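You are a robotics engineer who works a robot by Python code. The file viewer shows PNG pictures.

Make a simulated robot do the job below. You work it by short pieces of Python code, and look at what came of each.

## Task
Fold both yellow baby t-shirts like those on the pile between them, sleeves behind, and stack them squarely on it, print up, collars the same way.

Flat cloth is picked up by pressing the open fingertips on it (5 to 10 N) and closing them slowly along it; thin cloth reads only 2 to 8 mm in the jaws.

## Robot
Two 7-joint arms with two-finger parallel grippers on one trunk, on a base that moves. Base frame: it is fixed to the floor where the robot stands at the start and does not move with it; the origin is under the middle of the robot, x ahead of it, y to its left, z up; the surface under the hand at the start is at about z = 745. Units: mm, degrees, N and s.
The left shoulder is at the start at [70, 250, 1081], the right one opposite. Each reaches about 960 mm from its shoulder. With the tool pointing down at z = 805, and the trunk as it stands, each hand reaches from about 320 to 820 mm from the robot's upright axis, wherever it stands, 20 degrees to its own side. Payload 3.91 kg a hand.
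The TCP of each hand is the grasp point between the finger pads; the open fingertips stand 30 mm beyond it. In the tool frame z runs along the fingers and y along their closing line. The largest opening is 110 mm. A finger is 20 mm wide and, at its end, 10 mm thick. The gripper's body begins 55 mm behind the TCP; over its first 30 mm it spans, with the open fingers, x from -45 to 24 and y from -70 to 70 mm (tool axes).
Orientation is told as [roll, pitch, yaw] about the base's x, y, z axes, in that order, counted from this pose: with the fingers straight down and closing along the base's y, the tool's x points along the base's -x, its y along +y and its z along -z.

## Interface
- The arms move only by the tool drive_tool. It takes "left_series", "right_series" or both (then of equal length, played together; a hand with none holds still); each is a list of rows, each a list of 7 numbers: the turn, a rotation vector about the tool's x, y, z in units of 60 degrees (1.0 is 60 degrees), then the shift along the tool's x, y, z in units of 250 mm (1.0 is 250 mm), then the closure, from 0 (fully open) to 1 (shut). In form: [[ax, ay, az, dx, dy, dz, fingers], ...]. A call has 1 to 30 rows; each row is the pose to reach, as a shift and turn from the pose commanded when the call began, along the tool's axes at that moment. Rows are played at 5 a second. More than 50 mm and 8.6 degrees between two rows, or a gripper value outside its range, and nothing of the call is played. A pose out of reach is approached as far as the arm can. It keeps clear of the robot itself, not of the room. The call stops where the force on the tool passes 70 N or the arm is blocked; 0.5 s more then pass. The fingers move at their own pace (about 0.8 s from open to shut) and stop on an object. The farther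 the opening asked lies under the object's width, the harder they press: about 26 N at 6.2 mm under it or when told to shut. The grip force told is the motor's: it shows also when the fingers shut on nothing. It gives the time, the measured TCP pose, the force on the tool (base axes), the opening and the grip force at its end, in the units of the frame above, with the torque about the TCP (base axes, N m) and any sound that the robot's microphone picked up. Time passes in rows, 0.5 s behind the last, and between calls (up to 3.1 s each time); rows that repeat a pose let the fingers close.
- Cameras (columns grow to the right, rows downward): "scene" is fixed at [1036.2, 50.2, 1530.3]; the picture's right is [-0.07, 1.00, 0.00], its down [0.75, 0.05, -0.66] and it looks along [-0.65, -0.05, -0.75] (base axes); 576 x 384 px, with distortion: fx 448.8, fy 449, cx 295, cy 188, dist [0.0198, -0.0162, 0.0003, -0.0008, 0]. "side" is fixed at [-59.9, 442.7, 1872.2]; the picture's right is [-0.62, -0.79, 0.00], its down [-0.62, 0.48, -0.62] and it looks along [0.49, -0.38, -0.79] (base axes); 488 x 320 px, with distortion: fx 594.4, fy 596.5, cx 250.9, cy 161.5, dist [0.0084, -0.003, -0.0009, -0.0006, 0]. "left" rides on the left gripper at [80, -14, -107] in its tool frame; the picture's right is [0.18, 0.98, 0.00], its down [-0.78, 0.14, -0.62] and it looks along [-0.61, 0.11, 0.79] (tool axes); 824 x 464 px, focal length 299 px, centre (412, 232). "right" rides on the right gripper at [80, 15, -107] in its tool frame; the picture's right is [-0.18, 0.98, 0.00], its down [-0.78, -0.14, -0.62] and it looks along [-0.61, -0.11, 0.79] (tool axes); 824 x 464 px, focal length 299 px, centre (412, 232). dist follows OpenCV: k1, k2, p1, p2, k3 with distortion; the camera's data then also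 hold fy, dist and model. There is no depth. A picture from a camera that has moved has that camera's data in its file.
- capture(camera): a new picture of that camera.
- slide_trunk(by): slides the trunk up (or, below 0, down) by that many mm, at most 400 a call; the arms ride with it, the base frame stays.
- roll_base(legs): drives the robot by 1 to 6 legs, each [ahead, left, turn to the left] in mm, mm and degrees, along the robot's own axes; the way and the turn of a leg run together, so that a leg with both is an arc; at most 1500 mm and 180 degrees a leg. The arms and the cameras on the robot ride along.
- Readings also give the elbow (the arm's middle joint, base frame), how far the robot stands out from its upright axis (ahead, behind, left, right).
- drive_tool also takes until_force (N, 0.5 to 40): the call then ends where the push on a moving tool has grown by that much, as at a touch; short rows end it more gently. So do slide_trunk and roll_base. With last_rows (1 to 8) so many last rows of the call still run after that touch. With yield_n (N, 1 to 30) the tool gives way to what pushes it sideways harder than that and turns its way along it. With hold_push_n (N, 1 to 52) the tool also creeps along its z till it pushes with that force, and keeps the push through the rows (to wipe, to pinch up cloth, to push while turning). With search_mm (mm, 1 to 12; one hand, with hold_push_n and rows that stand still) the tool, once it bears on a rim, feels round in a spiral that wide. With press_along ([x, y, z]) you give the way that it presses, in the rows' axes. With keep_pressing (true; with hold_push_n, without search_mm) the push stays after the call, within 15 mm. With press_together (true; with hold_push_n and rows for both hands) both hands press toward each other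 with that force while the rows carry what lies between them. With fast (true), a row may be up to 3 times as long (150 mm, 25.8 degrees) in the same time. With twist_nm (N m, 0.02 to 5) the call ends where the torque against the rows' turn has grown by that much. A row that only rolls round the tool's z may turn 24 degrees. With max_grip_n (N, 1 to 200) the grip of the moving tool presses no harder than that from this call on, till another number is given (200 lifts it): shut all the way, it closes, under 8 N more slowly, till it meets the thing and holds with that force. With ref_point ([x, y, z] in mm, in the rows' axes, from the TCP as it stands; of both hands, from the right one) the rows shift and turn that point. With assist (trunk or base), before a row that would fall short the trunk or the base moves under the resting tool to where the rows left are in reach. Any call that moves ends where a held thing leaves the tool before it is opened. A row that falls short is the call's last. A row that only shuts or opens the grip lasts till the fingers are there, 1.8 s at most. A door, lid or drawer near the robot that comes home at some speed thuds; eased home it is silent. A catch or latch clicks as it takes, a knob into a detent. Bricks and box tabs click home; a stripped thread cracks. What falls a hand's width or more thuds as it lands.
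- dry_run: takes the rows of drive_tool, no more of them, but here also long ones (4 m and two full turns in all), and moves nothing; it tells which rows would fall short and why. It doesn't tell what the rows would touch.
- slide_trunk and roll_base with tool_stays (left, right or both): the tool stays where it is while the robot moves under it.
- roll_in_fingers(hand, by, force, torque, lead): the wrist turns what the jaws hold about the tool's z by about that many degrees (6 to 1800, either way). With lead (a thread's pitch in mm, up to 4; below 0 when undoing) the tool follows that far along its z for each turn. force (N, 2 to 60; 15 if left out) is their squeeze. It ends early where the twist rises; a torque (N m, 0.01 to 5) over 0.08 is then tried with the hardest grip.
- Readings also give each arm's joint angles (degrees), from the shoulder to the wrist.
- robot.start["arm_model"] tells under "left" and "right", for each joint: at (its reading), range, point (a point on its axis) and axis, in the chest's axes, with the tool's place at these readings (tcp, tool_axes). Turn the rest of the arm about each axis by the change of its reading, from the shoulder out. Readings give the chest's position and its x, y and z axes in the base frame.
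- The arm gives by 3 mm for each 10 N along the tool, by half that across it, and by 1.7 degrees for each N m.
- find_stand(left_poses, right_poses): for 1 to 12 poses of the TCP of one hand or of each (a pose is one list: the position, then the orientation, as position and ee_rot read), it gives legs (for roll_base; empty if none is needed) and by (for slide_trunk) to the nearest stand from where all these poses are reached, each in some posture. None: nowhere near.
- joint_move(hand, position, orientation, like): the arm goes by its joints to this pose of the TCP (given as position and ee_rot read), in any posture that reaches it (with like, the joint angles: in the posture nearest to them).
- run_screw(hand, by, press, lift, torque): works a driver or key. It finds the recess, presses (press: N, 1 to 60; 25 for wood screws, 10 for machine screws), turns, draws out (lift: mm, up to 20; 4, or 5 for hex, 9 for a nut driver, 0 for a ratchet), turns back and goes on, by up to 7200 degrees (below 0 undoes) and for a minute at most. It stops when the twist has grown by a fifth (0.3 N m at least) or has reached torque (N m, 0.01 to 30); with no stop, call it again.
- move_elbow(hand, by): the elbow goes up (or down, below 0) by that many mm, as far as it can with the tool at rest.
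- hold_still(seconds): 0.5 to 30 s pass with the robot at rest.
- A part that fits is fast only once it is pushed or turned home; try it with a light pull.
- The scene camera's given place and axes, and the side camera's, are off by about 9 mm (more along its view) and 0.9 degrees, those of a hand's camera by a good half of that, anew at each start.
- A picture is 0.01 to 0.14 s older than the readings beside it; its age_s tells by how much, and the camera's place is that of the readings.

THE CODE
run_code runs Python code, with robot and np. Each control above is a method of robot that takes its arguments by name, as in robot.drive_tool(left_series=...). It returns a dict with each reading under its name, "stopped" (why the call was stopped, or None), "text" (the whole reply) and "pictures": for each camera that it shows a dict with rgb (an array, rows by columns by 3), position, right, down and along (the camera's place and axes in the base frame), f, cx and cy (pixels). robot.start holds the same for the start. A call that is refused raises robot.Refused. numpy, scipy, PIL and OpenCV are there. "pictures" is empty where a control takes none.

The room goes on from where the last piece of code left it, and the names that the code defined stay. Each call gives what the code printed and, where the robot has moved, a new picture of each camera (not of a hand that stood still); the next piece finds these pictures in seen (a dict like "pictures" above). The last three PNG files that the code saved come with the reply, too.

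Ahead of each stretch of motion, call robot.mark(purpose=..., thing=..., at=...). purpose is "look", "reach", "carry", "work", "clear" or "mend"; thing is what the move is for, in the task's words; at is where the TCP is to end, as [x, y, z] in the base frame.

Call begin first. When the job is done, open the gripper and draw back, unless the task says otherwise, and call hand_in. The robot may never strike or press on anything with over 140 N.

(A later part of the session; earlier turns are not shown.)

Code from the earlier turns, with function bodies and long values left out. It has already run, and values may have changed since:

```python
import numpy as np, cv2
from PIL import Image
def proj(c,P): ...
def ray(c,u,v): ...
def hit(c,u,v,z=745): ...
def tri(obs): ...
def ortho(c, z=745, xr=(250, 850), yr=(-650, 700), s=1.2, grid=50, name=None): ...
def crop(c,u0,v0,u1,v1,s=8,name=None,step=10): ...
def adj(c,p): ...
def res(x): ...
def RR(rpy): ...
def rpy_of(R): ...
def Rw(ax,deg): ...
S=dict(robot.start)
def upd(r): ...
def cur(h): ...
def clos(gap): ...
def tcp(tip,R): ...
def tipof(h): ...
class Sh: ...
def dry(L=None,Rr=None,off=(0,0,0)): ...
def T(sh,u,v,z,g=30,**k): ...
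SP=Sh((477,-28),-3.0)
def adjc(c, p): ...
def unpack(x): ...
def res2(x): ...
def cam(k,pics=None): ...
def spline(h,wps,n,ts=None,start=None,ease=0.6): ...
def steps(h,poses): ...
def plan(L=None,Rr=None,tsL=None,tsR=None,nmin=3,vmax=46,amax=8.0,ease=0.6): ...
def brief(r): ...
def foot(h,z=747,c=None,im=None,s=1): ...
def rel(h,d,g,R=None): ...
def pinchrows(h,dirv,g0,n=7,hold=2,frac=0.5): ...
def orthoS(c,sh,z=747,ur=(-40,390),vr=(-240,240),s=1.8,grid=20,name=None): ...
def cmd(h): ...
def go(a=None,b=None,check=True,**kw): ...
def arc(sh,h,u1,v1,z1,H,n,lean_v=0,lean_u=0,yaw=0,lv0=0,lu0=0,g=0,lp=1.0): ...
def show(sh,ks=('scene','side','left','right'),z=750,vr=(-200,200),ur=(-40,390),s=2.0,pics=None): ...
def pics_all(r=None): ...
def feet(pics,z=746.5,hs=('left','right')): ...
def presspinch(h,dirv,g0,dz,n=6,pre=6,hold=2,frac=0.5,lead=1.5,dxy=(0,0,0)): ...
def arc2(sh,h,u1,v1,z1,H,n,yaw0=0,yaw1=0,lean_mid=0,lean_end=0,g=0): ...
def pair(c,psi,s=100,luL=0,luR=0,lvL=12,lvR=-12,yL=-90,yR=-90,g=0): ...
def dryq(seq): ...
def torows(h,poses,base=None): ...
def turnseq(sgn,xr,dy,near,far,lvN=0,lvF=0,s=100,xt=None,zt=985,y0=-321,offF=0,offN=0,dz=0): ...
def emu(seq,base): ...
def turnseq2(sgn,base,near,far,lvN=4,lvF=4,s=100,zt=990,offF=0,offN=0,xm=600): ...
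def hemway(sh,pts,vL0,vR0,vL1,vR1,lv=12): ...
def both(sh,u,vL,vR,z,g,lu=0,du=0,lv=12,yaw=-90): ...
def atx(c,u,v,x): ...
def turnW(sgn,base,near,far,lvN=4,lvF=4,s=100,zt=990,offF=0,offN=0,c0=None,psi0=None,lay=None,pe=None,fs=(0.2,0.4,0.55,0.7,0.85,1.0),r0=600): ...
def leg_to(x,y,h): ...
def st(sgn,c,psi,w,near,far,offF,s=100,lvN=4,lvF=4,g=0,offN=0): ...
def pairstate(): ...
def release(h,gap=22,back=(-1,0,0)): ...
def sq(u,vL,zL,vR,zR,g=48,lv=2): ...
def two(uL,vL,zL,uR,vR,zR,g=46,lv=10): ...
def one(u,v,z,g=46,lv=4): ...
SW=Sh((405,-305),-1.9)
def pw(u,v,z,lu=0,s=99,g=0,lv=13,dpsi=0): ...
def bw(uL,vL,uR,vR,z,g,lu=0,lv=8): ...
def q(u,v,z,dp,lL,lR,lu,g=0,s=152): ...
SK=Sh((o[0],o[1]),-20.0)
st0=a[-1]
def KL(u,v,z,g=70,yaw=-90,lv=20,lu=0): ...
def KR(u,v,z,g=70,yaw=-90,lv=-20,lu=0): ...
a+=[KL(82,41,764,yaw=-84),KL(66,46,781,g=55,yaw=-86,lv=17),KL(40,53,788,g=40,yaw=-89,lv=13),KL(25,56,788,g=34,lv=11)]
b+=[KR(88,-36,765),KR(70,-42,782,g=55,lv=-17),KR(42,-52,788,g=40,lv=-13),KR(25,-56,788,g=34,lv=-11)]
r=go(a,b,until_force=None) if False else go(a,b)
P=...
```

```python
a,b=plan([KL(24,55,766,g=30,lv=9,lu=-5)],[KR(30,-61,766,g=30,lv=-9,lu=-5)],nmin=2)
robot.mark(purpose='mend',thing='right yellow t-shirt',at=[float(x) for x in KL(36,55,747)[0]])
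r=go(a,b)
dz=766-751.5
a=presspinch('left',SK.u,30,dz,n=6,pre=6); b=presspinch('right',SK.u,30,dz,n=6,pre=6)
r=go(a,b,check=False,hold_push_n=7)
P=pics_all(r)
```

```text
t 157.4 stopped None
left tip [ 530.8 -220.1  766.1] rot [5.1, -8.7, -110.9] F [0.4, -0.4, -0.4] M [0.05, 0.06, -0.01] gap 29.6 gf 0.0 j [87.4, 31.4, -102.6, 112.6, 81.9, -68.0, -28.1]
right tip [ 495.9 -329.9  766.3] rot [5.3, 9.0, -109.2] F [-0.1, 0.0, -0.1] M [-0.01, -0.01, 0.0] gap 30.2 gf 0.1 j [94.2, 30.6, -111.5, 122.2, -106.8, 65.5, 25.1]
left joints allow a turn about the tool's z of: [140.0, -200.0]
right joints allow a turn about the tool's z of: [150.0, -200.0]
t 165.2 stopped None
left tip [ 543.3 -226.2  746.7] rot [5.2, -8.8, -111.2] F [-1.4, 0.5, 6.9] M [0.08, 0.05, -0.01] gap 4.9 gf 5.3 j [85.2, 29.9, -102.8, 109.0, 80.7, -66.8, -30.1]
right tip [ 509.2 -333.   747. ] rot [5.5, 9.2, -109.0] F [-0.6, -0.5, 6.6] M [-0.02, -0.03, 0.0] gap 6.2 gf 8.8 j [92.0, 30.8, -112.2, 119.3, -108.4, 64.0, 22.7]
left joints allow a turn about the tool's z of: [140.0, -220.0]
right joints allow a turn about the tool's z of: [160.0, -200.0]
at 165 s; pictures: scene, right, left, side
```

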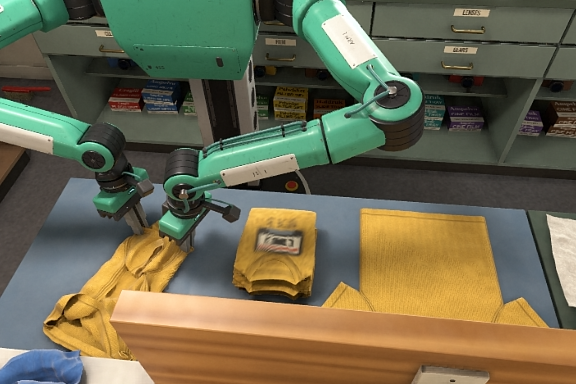

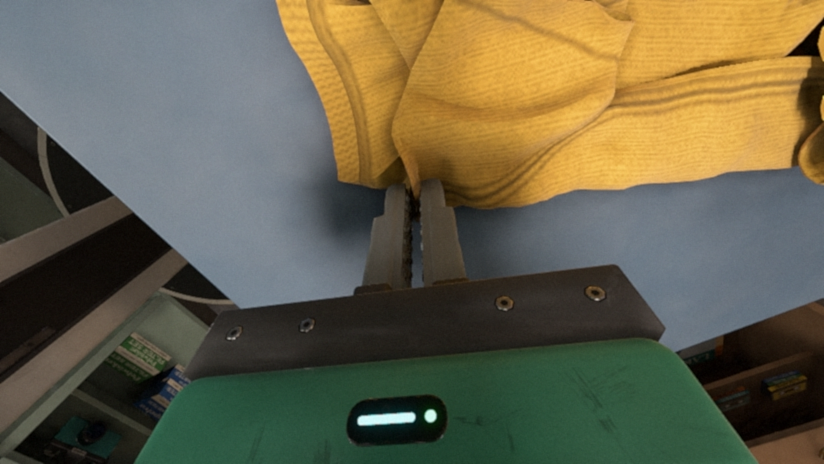

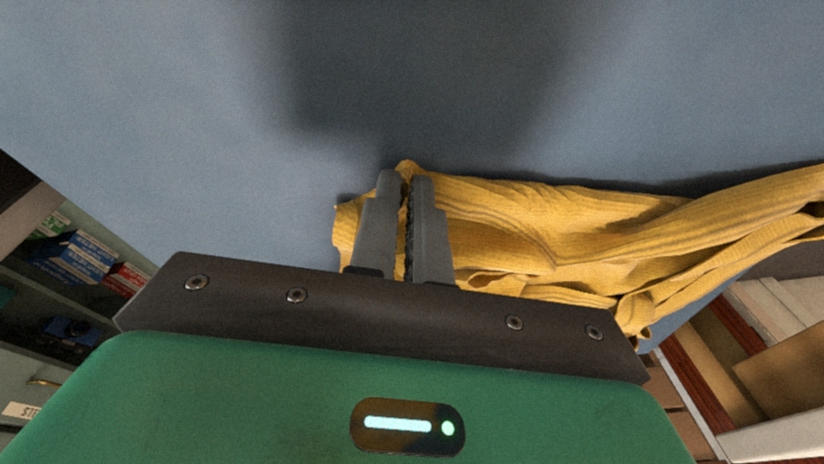

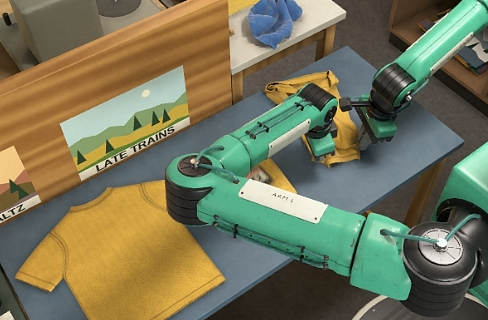

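```python
S['left_finger_gap']=S['right_finger_gap']=0
def pr(x,y,z,psi,s,lu=0,lv=6,g=0): return pair((x,y,z),psi,s,luL=lu,luR=lu,lvL=lv,lvR=-lv,g=g)
c,psi,s=pairstate(); print(c,psi,s)
W=[pr(530,-281,790,-18,128,-5,8),pr(575,-298,900,-14,144,-5),pr(650,-325,1030,-7,147,-8),pr(690,-338,1105,-2,147,-10)]
a,b=plan([w[0] for w in W],[w[1] for w in W],nmin=14)
robot.mark(purpose='mend',thing='right yellow t-shirt',at=[float(x) for x in a[-1][0]])
r=go(a,b)
if r:
    P=pics_all(r)
    crop(P['scene'],0,60,220,384,s=3,name='a.png',step=0); crop(P['side'],250,0,450,200,s=4,name='b.png',step=0)
```

```text
[ 526.22759532 -279.63324907  746.84870631] -17.715593065476245 112.093407572252
t 169.2 stopped None
left tip [ 691.6 -263.1 1103.8] rot [10.1, -5.8, -93.1] F [0.2, -1.2, -0.4] M [0.02, 0.04, -0.01] gap 2.3 gf 26.0 j [112.6, 15.4, -88.0, 74.5, 103.4, -92.8, -31.6]
right tip [ 689.2 -412.2 1102.5] rot [9.6, 5.9, -91.1] F [-0.1, 1.0, -0.5] M [0.0, -0.02, 0.0] gap 6.0 gf 8.5 j [116.6, 31.5, -94.3, 83.3, -73.0, 91.6, -35.7]
left joints allow a turn about the tool's z of: [140.0, -210.0]
right joints allow a turn about the tool's z of: [230.0, -130.0]
at 170 s; pictures: scene, right, left, side, a.png, b.png
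```

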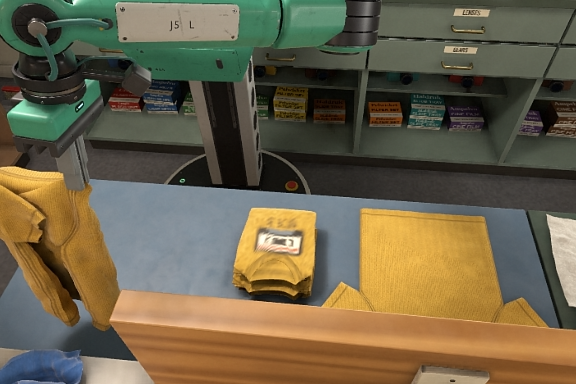

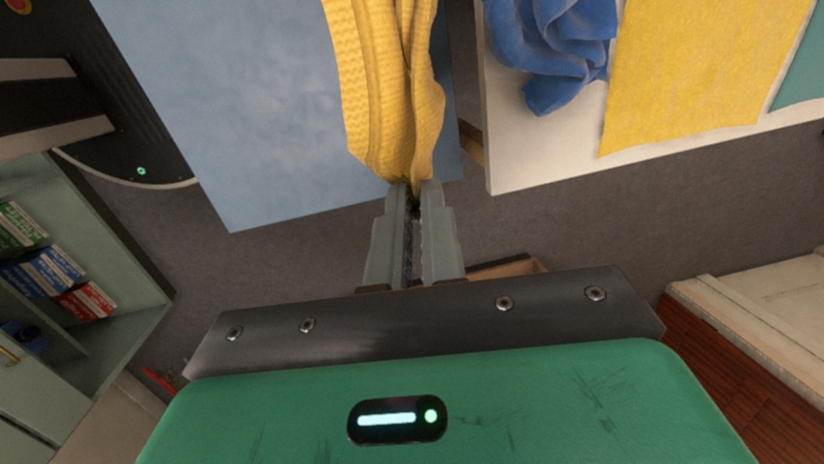

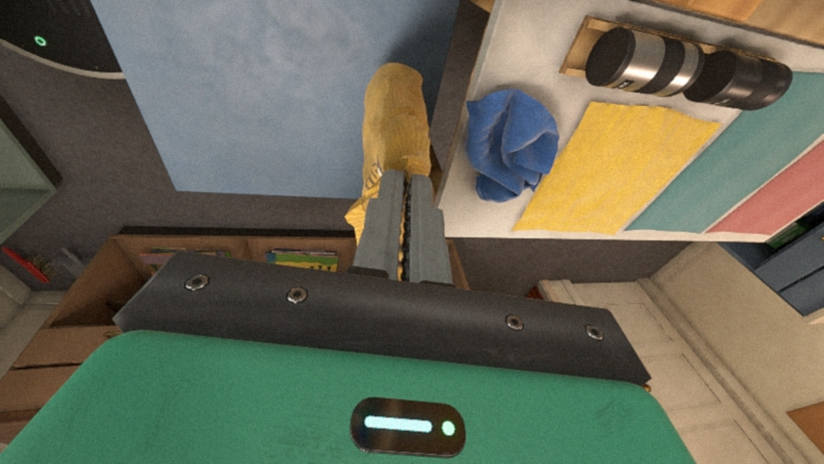

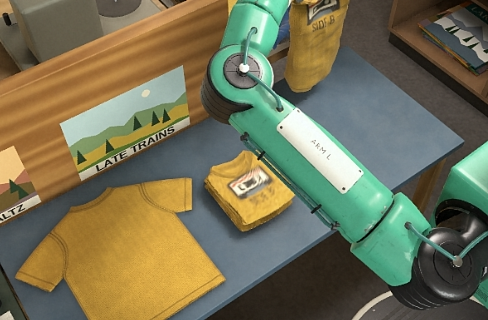

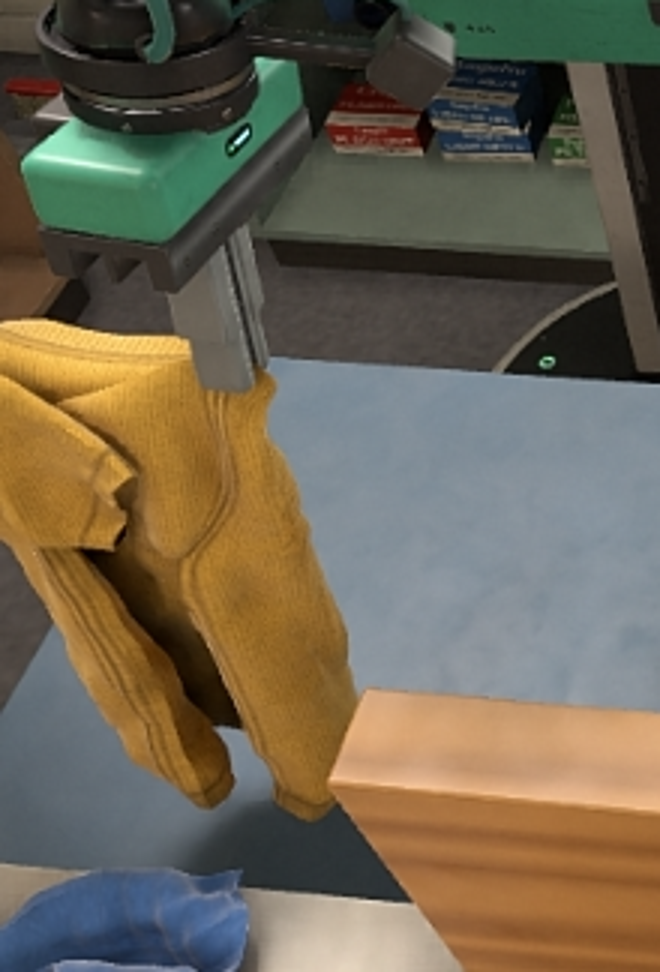

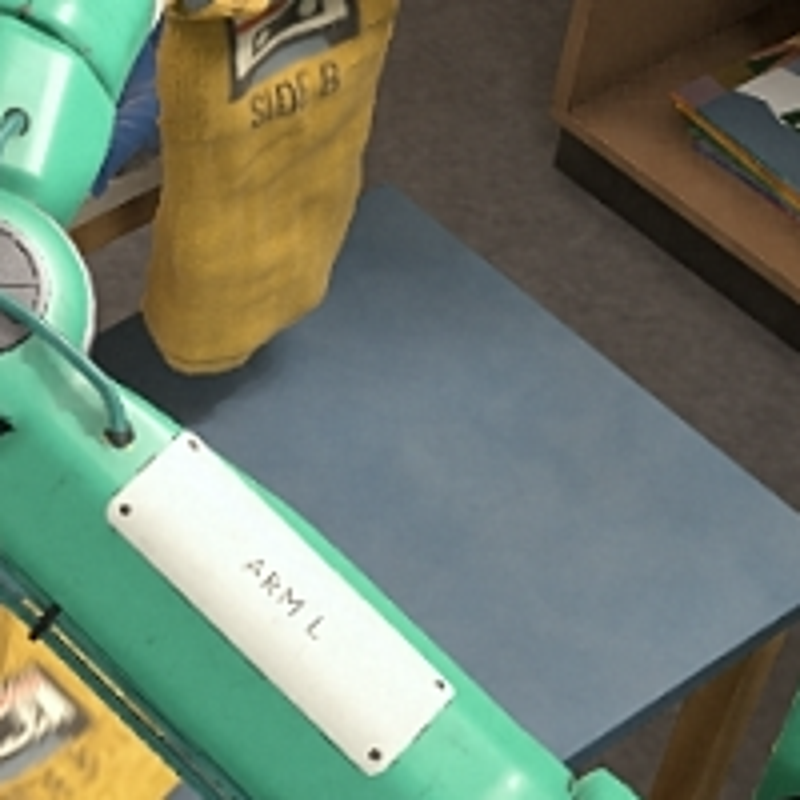

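```python
S['left_finger_gap']=S['right_finger_gap']=0
W=[pr(742,-337,1092,-1.9,148,-10),pr(735,-337,1066,-1.9,148,-10),pr(665,-335,1005,-1.9,148,-10),pr(560,-331,905,-1.9,148,-10),pr(470,-328,815,-1.9,148,-8),pr(430,-327,775,-1.9,148,-5),pr(418,-326.5,753,-1.9,148,-4)]
a,b=plan([w[0] for w in W],[w[1] for w in W],nmin=19,ease=0.4)
for x,z,g in ((417,752,12),(412,753,24),(411,765,26),(420,800,28),(440,835,30)):
    w=pr(x,-326.5,z,-1.9,148,-4,g=g); a.append(w[0]); b.append(w[1])
robot.mark(purpose='mend',thing='right yellow t-shirt',at=[float(x) for x in a[-1][0]])
r=go(a,b)
if r:
    P=pics_all(r); show(SW,ks=('left','right','side','scene'),z=749,vr=(-190,150),ur=(-40,400),s=2.0,pics=P)
```

```text
t 176.4 stopped None
left tip [ 442.7 -254.2  835. ] rot [4.2, -5.9, -92.0] F [-0.1, -0.1, 0.0] M [0.01, -0.01, 0.0] gap 31.2 gf 0.0 j [96.0, 24.9, -100.3, 125.8, 84.5, -75.3, 9.8]
right tip [ 437.8 -401.   834.7] rot [4.1, 6.0, -91.5] F [-0.1, 0.1, -0.1] M [-0.02, -0.02, 0.0] gap 31.1 gf 0.1 j [101.3, 44.4, -107.1, 135.1, -95.5, 72.0, 2.5]
left joints allow a turn about the tool's z of: [180.0, -160.0]
right joints allow a turn about the tool's z of: [170.0, -170.0]
at 176 s; pictures: scene, right, left, side, v0.png, v1.png
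```

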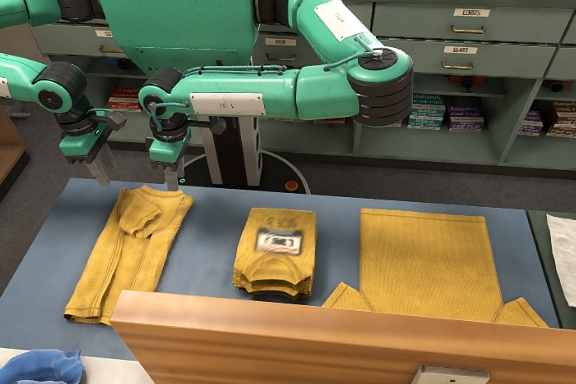

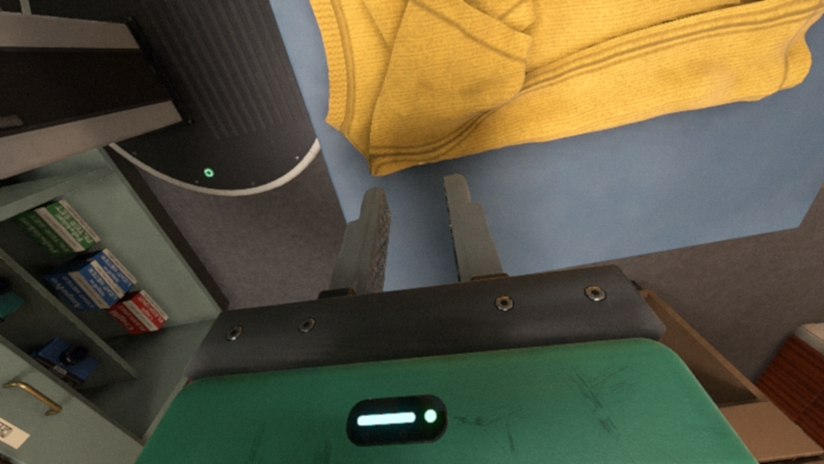

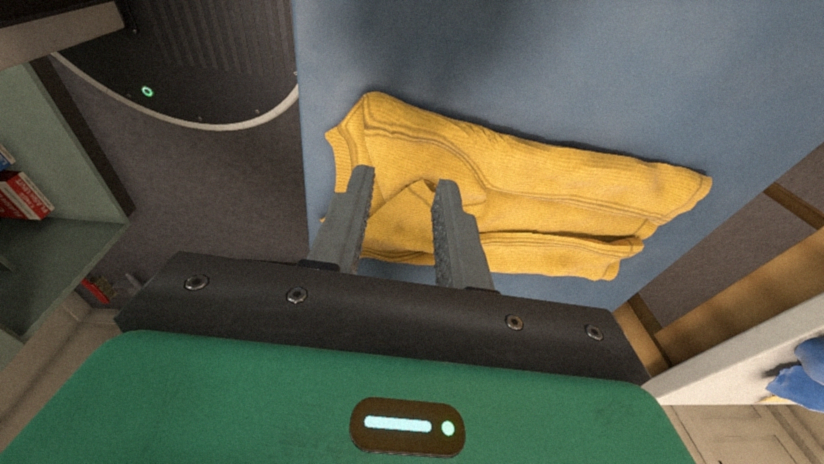

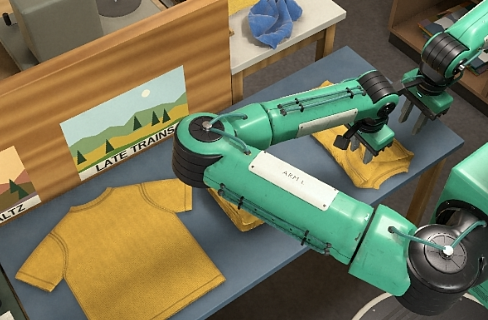

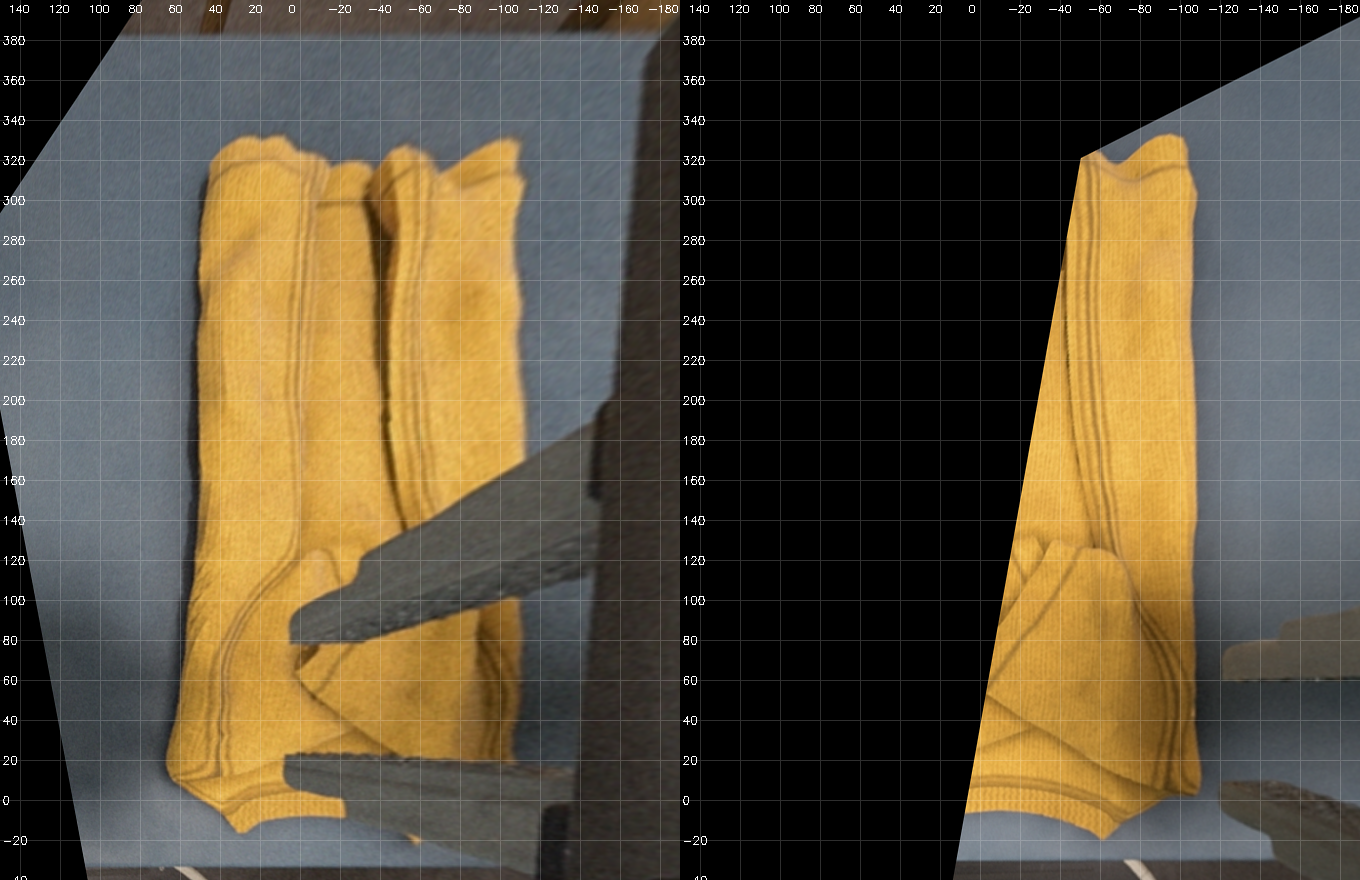

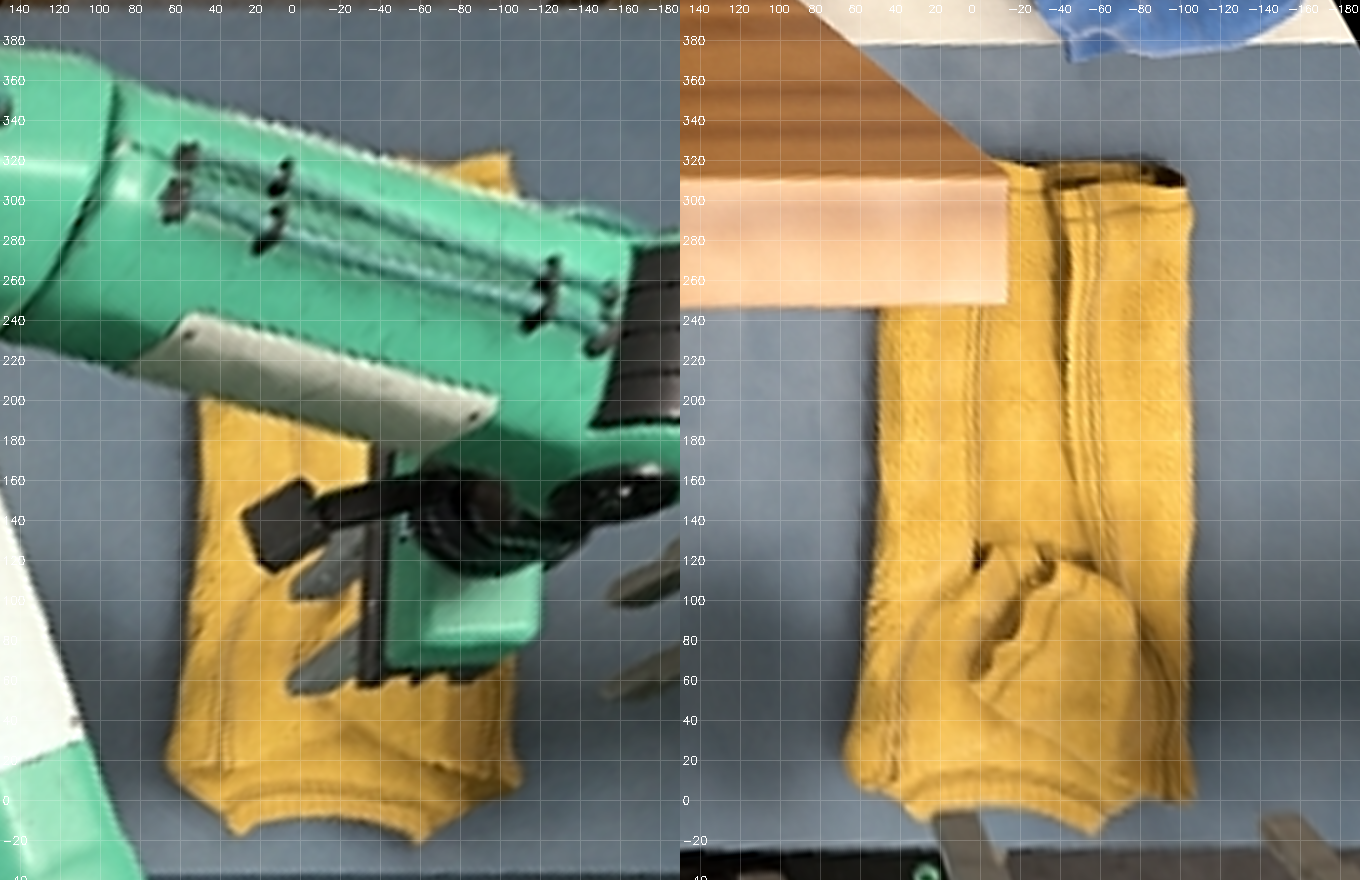

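```python
def WL(u,v,z,g=22,yaw=-90,lv=10,lu=0): return T(SW,u,v,z,g=g,yaw=yaw,lean_v=lv,lean_u=lu)
def WR(u,v,z,g=30,yaw=-90,lv=-12,lu=0): return T(SW,u,v,z,g=g,yaw=yaw,lean_v=lv,lean_u=lu)
a,b=plan([WL(62,-8,800),WL(66,-24,768)],[WR(30,-135,815,lv=-14)],nmin=5)
robot.mark(purpose='mend',thing='sleeve of the right yellow t-shirt',at=[float(x) for x in WL(66,-24,749)[0]])
r=go(a,b)
a=presspinch('left',SW.u,22,768-754,n=5,pre=5,frac=0,lead=0)
r=go(a,None,check=False,hold_push_n=4.5)
P=pics_all(r); show(SW,ks=('left','right'),z=751,vr=(-150,110),ur=(-40,200),s=2.8,pics=P)
```

```text
t 178.5 stopped None
left tip [ 469.9 -331.7  767.6] rot [-0.3, -10.2, -91.9] F [0.0, -0.7, 0.0] M [0.09, 0.01, 0.0] gap 22.2 gf 0.1 j [88.0, 15.6, -102.7, 111.3, 82.5, -68.1, 4.9]
right tip [ 431.2 -440.6  815. ] rot [0.0, 13.9, -92.0] F [-0.1, 0.0, 0.0] M [-0.01, -0.01, 0.0] gap 31.1 gf 0.1 j [97.7, 56.9, -108.5, 135.5, -93.4, 64.9, -10.4]
left joints allow a turn about the tool's z of: [170.0, -170.0]
right joints allow a turn about the tool's z of: [180.0, -160.0]
t 182.5 stopped None
left tip [ 470.1 -332.3  750.7] rot [-0.3, -10.0, -91.8] F [-0.1, -0.6, 4.7] M [0.08, -0.02, 0.0] gap 2.3 gf 25.6 j [86.5, 15.2, -103.8, 110.4, 80.7, -67.5, 5.0]
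right tip [ 431.  -440.6  815. ] rot [0.0, 14.0, -92.0] F [-0.2, 0.0, -0.1] M [-0.01, -0.03, 0.01] gap 31.1 gf 0.0 j [97.7, 57.0, -108.5, 135.5, -93.4, 64.9, -10.4]
left joints allow a turn about the tool's z of: [170.0, -170.0]
at 182 s; pictures: scene, right, left, side, v0.png
```

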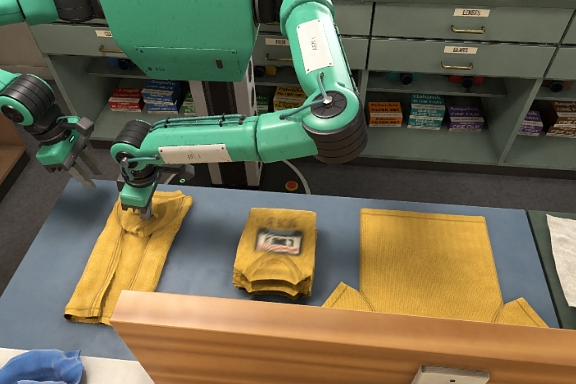

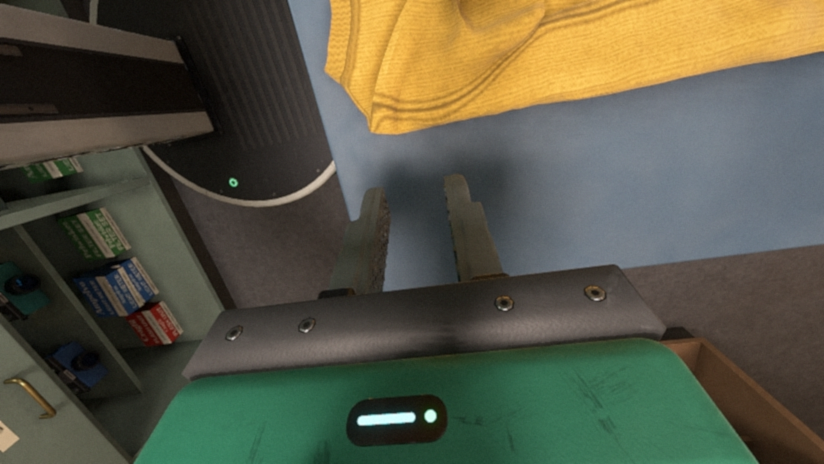

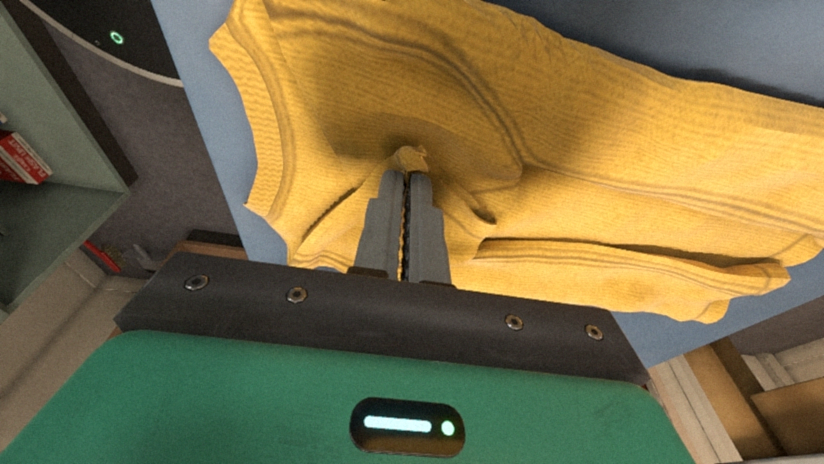

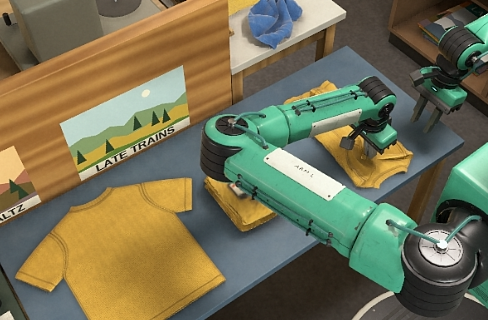

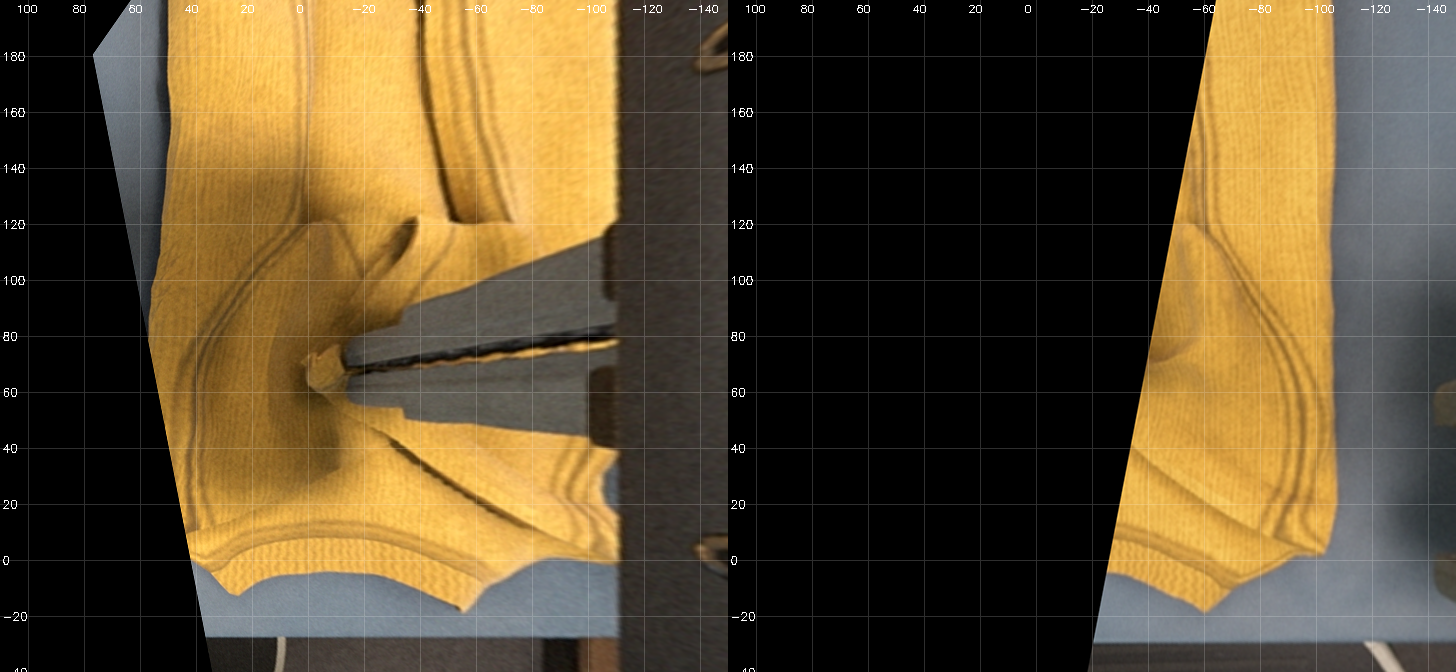

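```python
S['left_finger_gap']=0
a,_=plan([WL(66,-19,772,g=0),WL(66,-2,788,g=0),WL(67,14,776,g=0),WL(67,18,761,g=0)],None,nmin=7)
robot.mark(purpose='mend',thing='sleeve of the right yellow t-shirt',at=[float(x) for x in a[-1][0]])
r=go(a,None)
P=pics_all(r); show(SW,ks=('left','right','scene','side'),z=751,vr=(-150,110),ur=(-40,200),s=2.8,pics=P)
```

```text
t 184.3 stopped None
left tip [ 471.8 -288.8  761.4] rot [0.2, -10.4, -91.9] F [0.1, -0.2, -0.2] M [0.02, 0.02, 0.0] gap 2.3 gf 25.7 j [87.5, 21.9, -103.8, 115.4, 80.5, -67.4, 3.0]
right tip [ 431.  -440.5  815.3] rot [0.0, 14.0, -92.0] F [0.0, 0.1, -0.3] M [-0.01, 0.01, 0.02] gap 31.1 gf 0.0 j [97.5, 56.9, -108.6, 135.5, -93.6, 64.7, -10.4]
left joints allow a turn about the tool's z of: [170.0, -170.0]
at 184 s; pictures: scene, left, side, v0.png, v1.png
```

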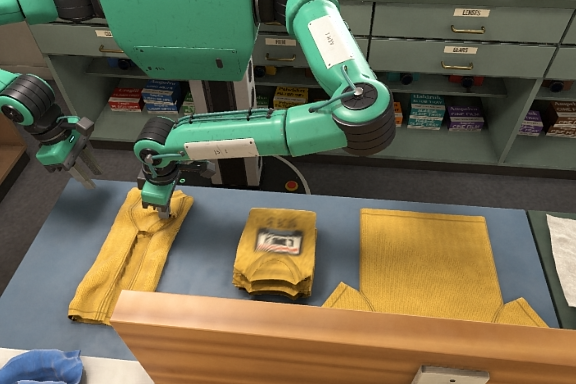

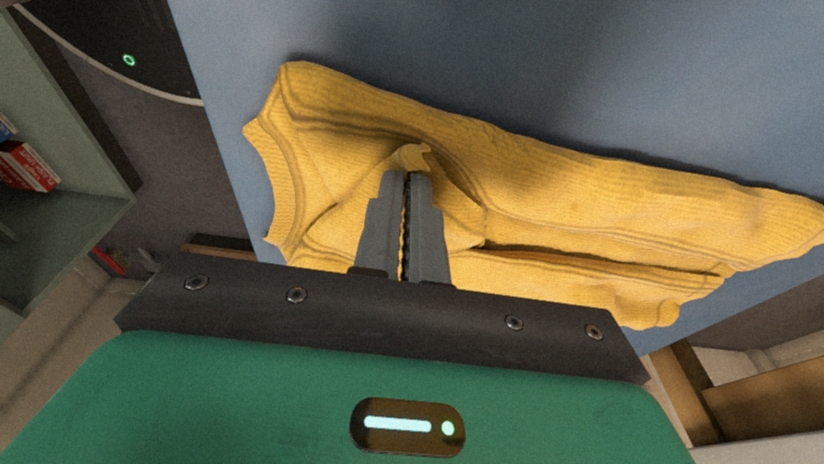

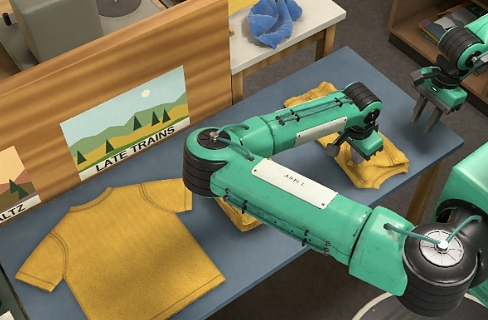

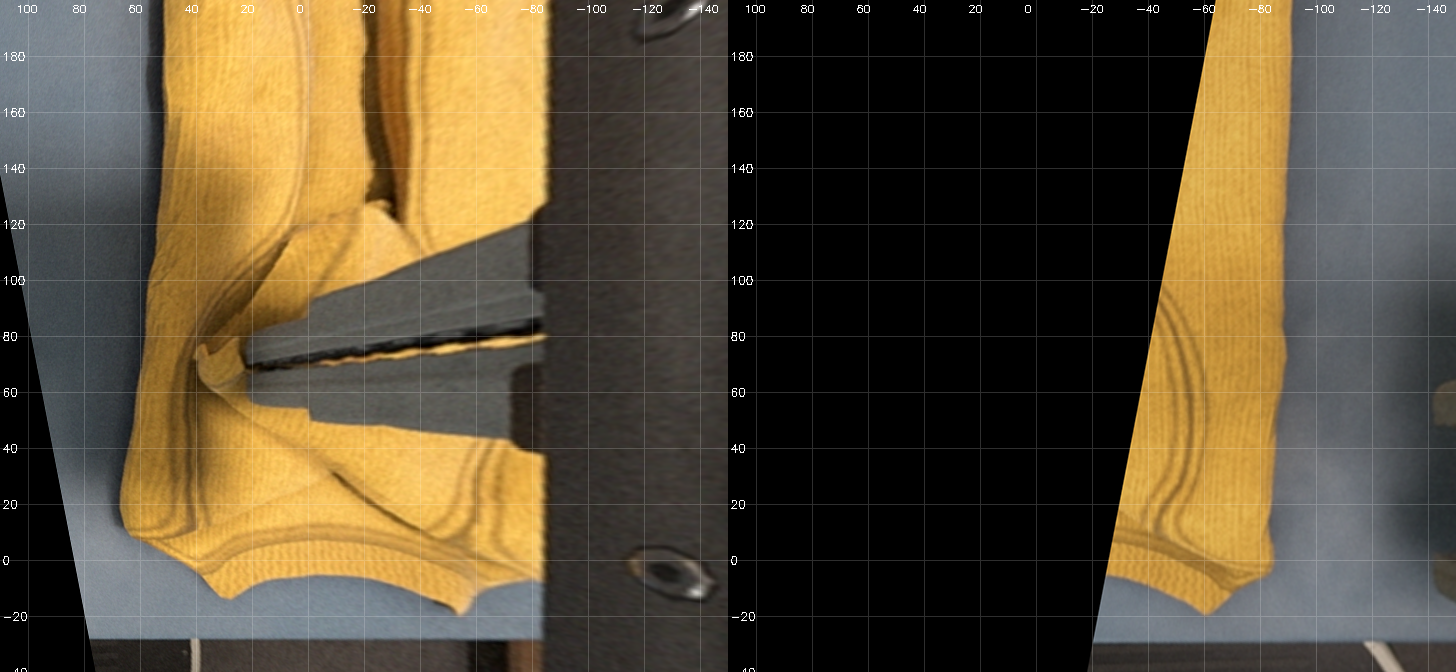

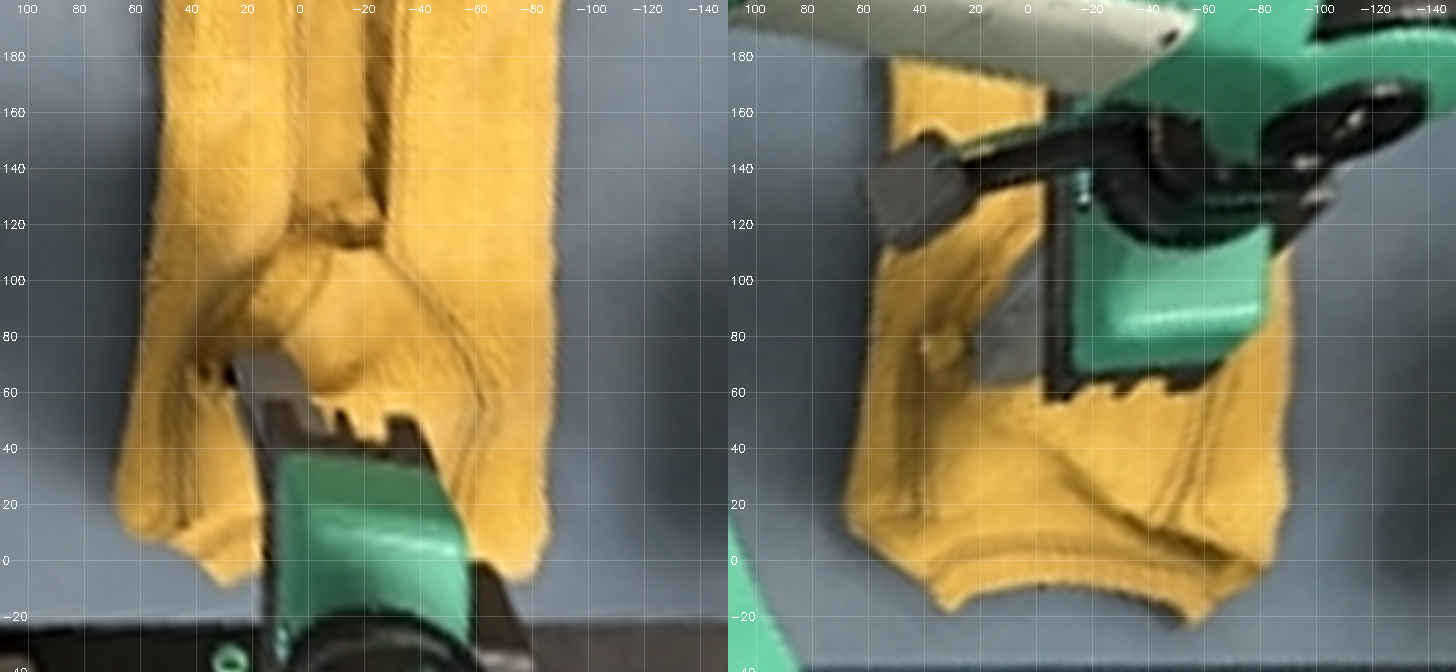

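```python
S['left_finger_gap']=0
a=[WL(67,18,758,g=10),WL(67,18,758,g=20),WL(66,20,770,g=24)]
a+=spline('left',[WL(45,42,785,g=28,yaw=-93,lu=-3,lv=8),WL(17,55,768,g=28,yaw=-94,lu=-5,lv=7)],4,start=a[-1])
b=spline('right',[WR(15,-95,790,g=28,yaw=-93,lv=-10,lu=-3),WR(7,-74,768,g=28,yaw=-94,lv=-8,lu=-5)],len(a))
robot.mark(purpose='reach',thing='right yellow t-shirt',at=[float(x) for x in WL(29,55,747)[0]])
r=go(a,b)
if r:
    P=pics_all(r); show(SW,ks=('left','right','scene','side'),z=749,vr=(-150,110),ur=(-40,200),s=2.8,pics=P)
```

```text
t 186.4 stopped None
left tip [ 424.4 -250.3  767.2] rot [5.3, -6.5, -96.8] F [0.2, -0.5, -0.5] M [0.06, 0.03, 0.0] gap 27.6 gf 0.1 j [90.2, 24.5, -107.1, 127.5, 73.0, -70.9, 9.7]
right tip [ 409.2 -379.1  767.3] rot [4.3, 8.5, -94.8] F [0.0, 0.0, 0.0] M [-0.01, 0.0, 0.01] gap 28.1 gf 0.0 j [92.0, 40.7, -111.5, 137.0, -110.7, 68.1, 15.0]
left joints allow a turn about the tool's z of: [190.0, -170.0]
right joints allow a turn about the tool's z of: [180.0, -200.0]
at 186 s; pictures: scene, right, left, side, v0.png, v1.png
```

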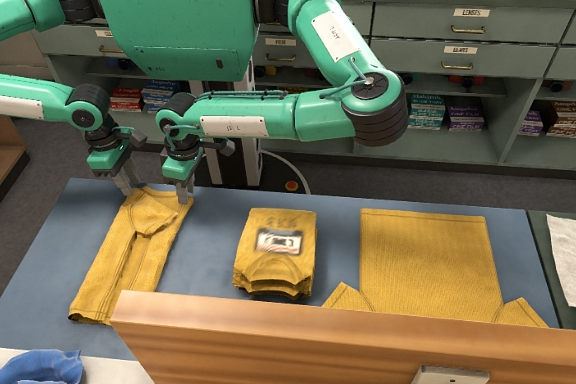

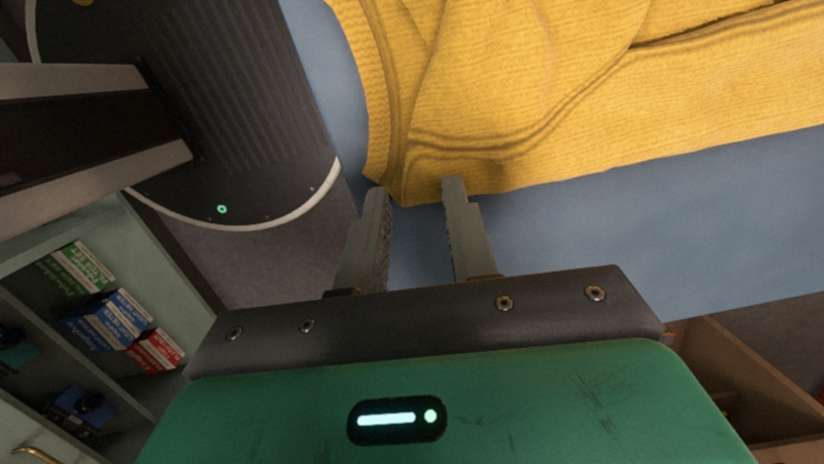

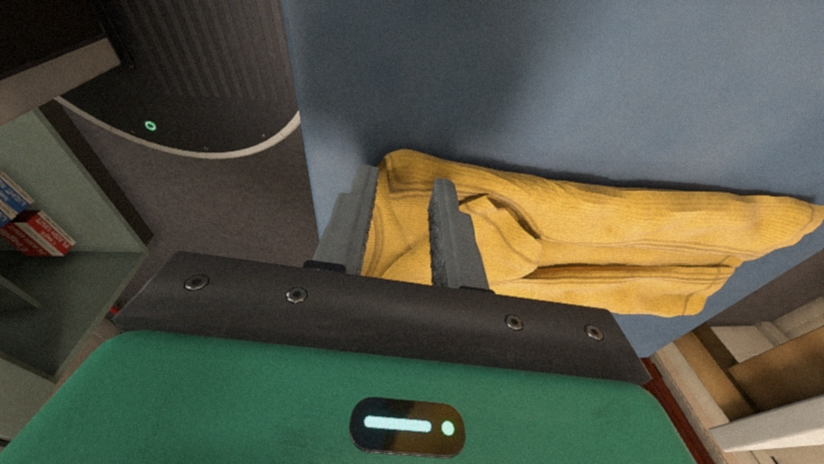

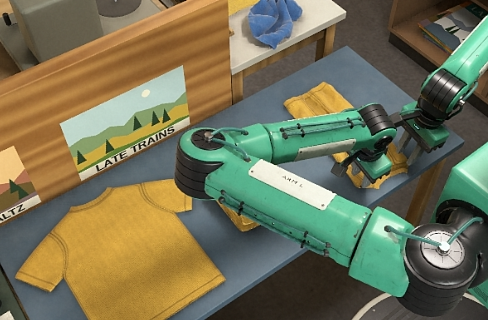

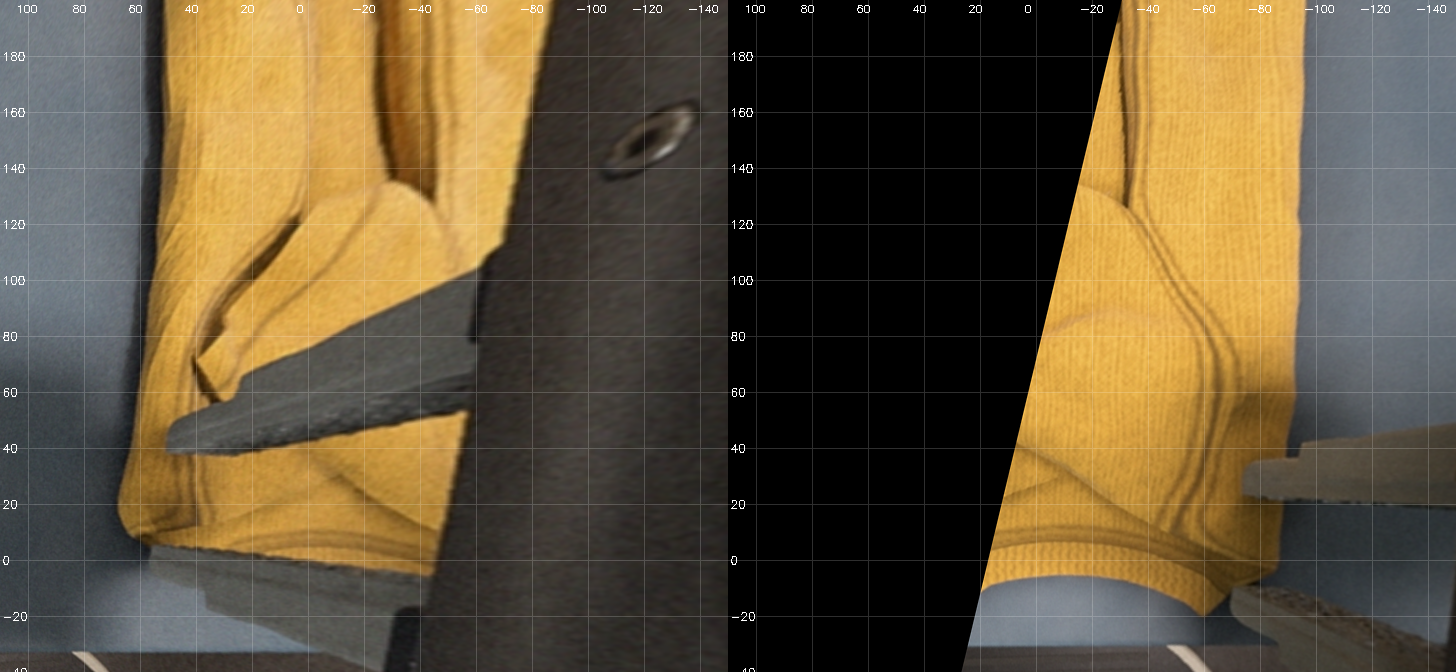

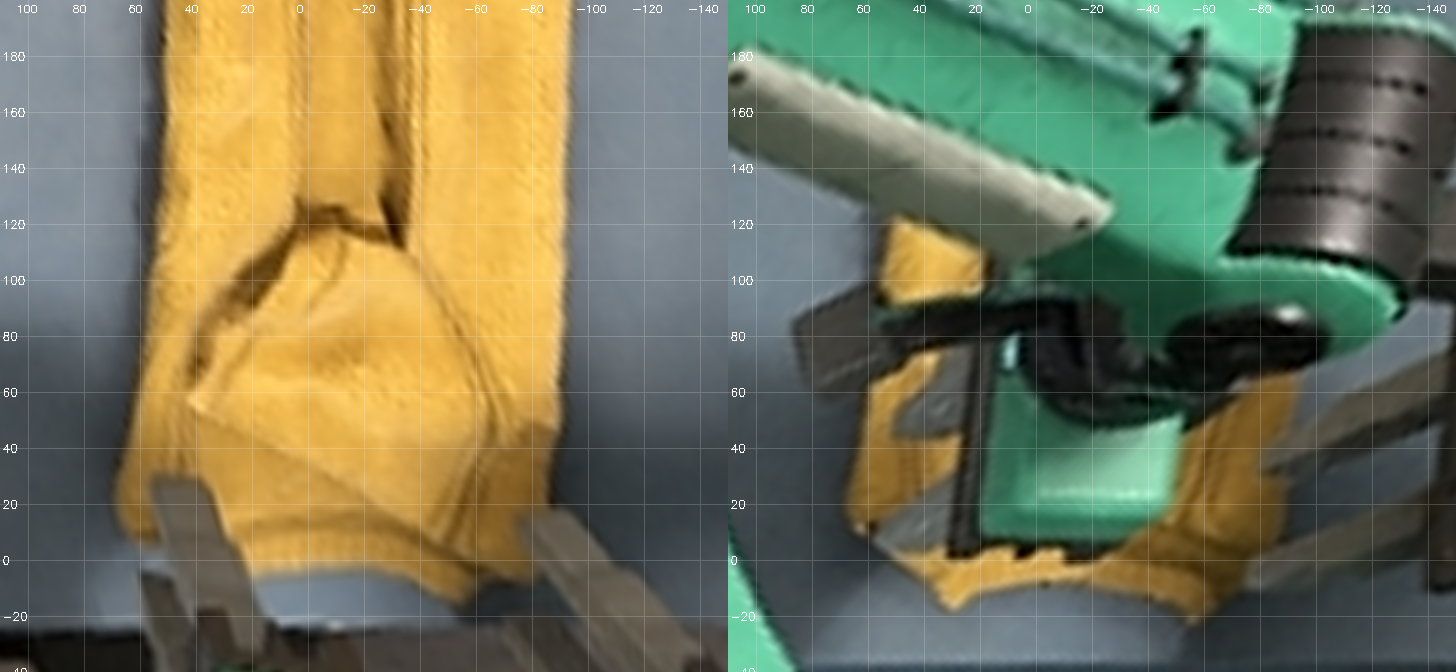

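```python
dz=767.2-751.3
du=Rw([0,0,1],-4)@SW.u
a=presspinch('left',du,28,dz,n=6,pre=5,dxy=SW.u*1.5); b=presspinch('right',du,28,dz,n=6,pre=5,dxy=SW.u*1.5-SW.v*1)
r=go(a,b,check=False,hold_push_n=7)
P=pics_all(r); print(pairstate(), SW.inv(tipof('left')), SW.inv(tipof('right')))
```

```text
t 194.0 stopped None
left tip [ 438.6 -253.   746.3] rot [5.6, -6.5, -97.0] F [-1.9, -0.5, 6.9] M [0.04, -0.01, 0.0] gap 4.9 gf 7.4 j [88.2, 24.1, -108.3, 124.3, 70.9, -69.5, 7.3]
right tip [ 423.3 -380.2  747.2] rot [4.4, 8.6, -94.9] F [-1.6, 0.0, 7.0] M [-0.01, -0.01, 0.01] gap 4.3 gf 9.0 j [89.7, 40.8, -112.3, 133.9, -112.7, 66.7, 12.8]
left joints allow a turn about the tool's z of: [190.0, -190.0]
right joints allow a turn about the tool's z of: [170.0, -200.0]
(array([ 430.9344883 , -316.62578359,  746.77991692]), np.float64(-6.865462128247409), np.float64(128.1505947000779)) [ 31.85160276  53.07375873 746.33510196] [ 20.75976697 -74.59281739 747.22473187]
at 194 s; pictures: scene, right, left, side
```

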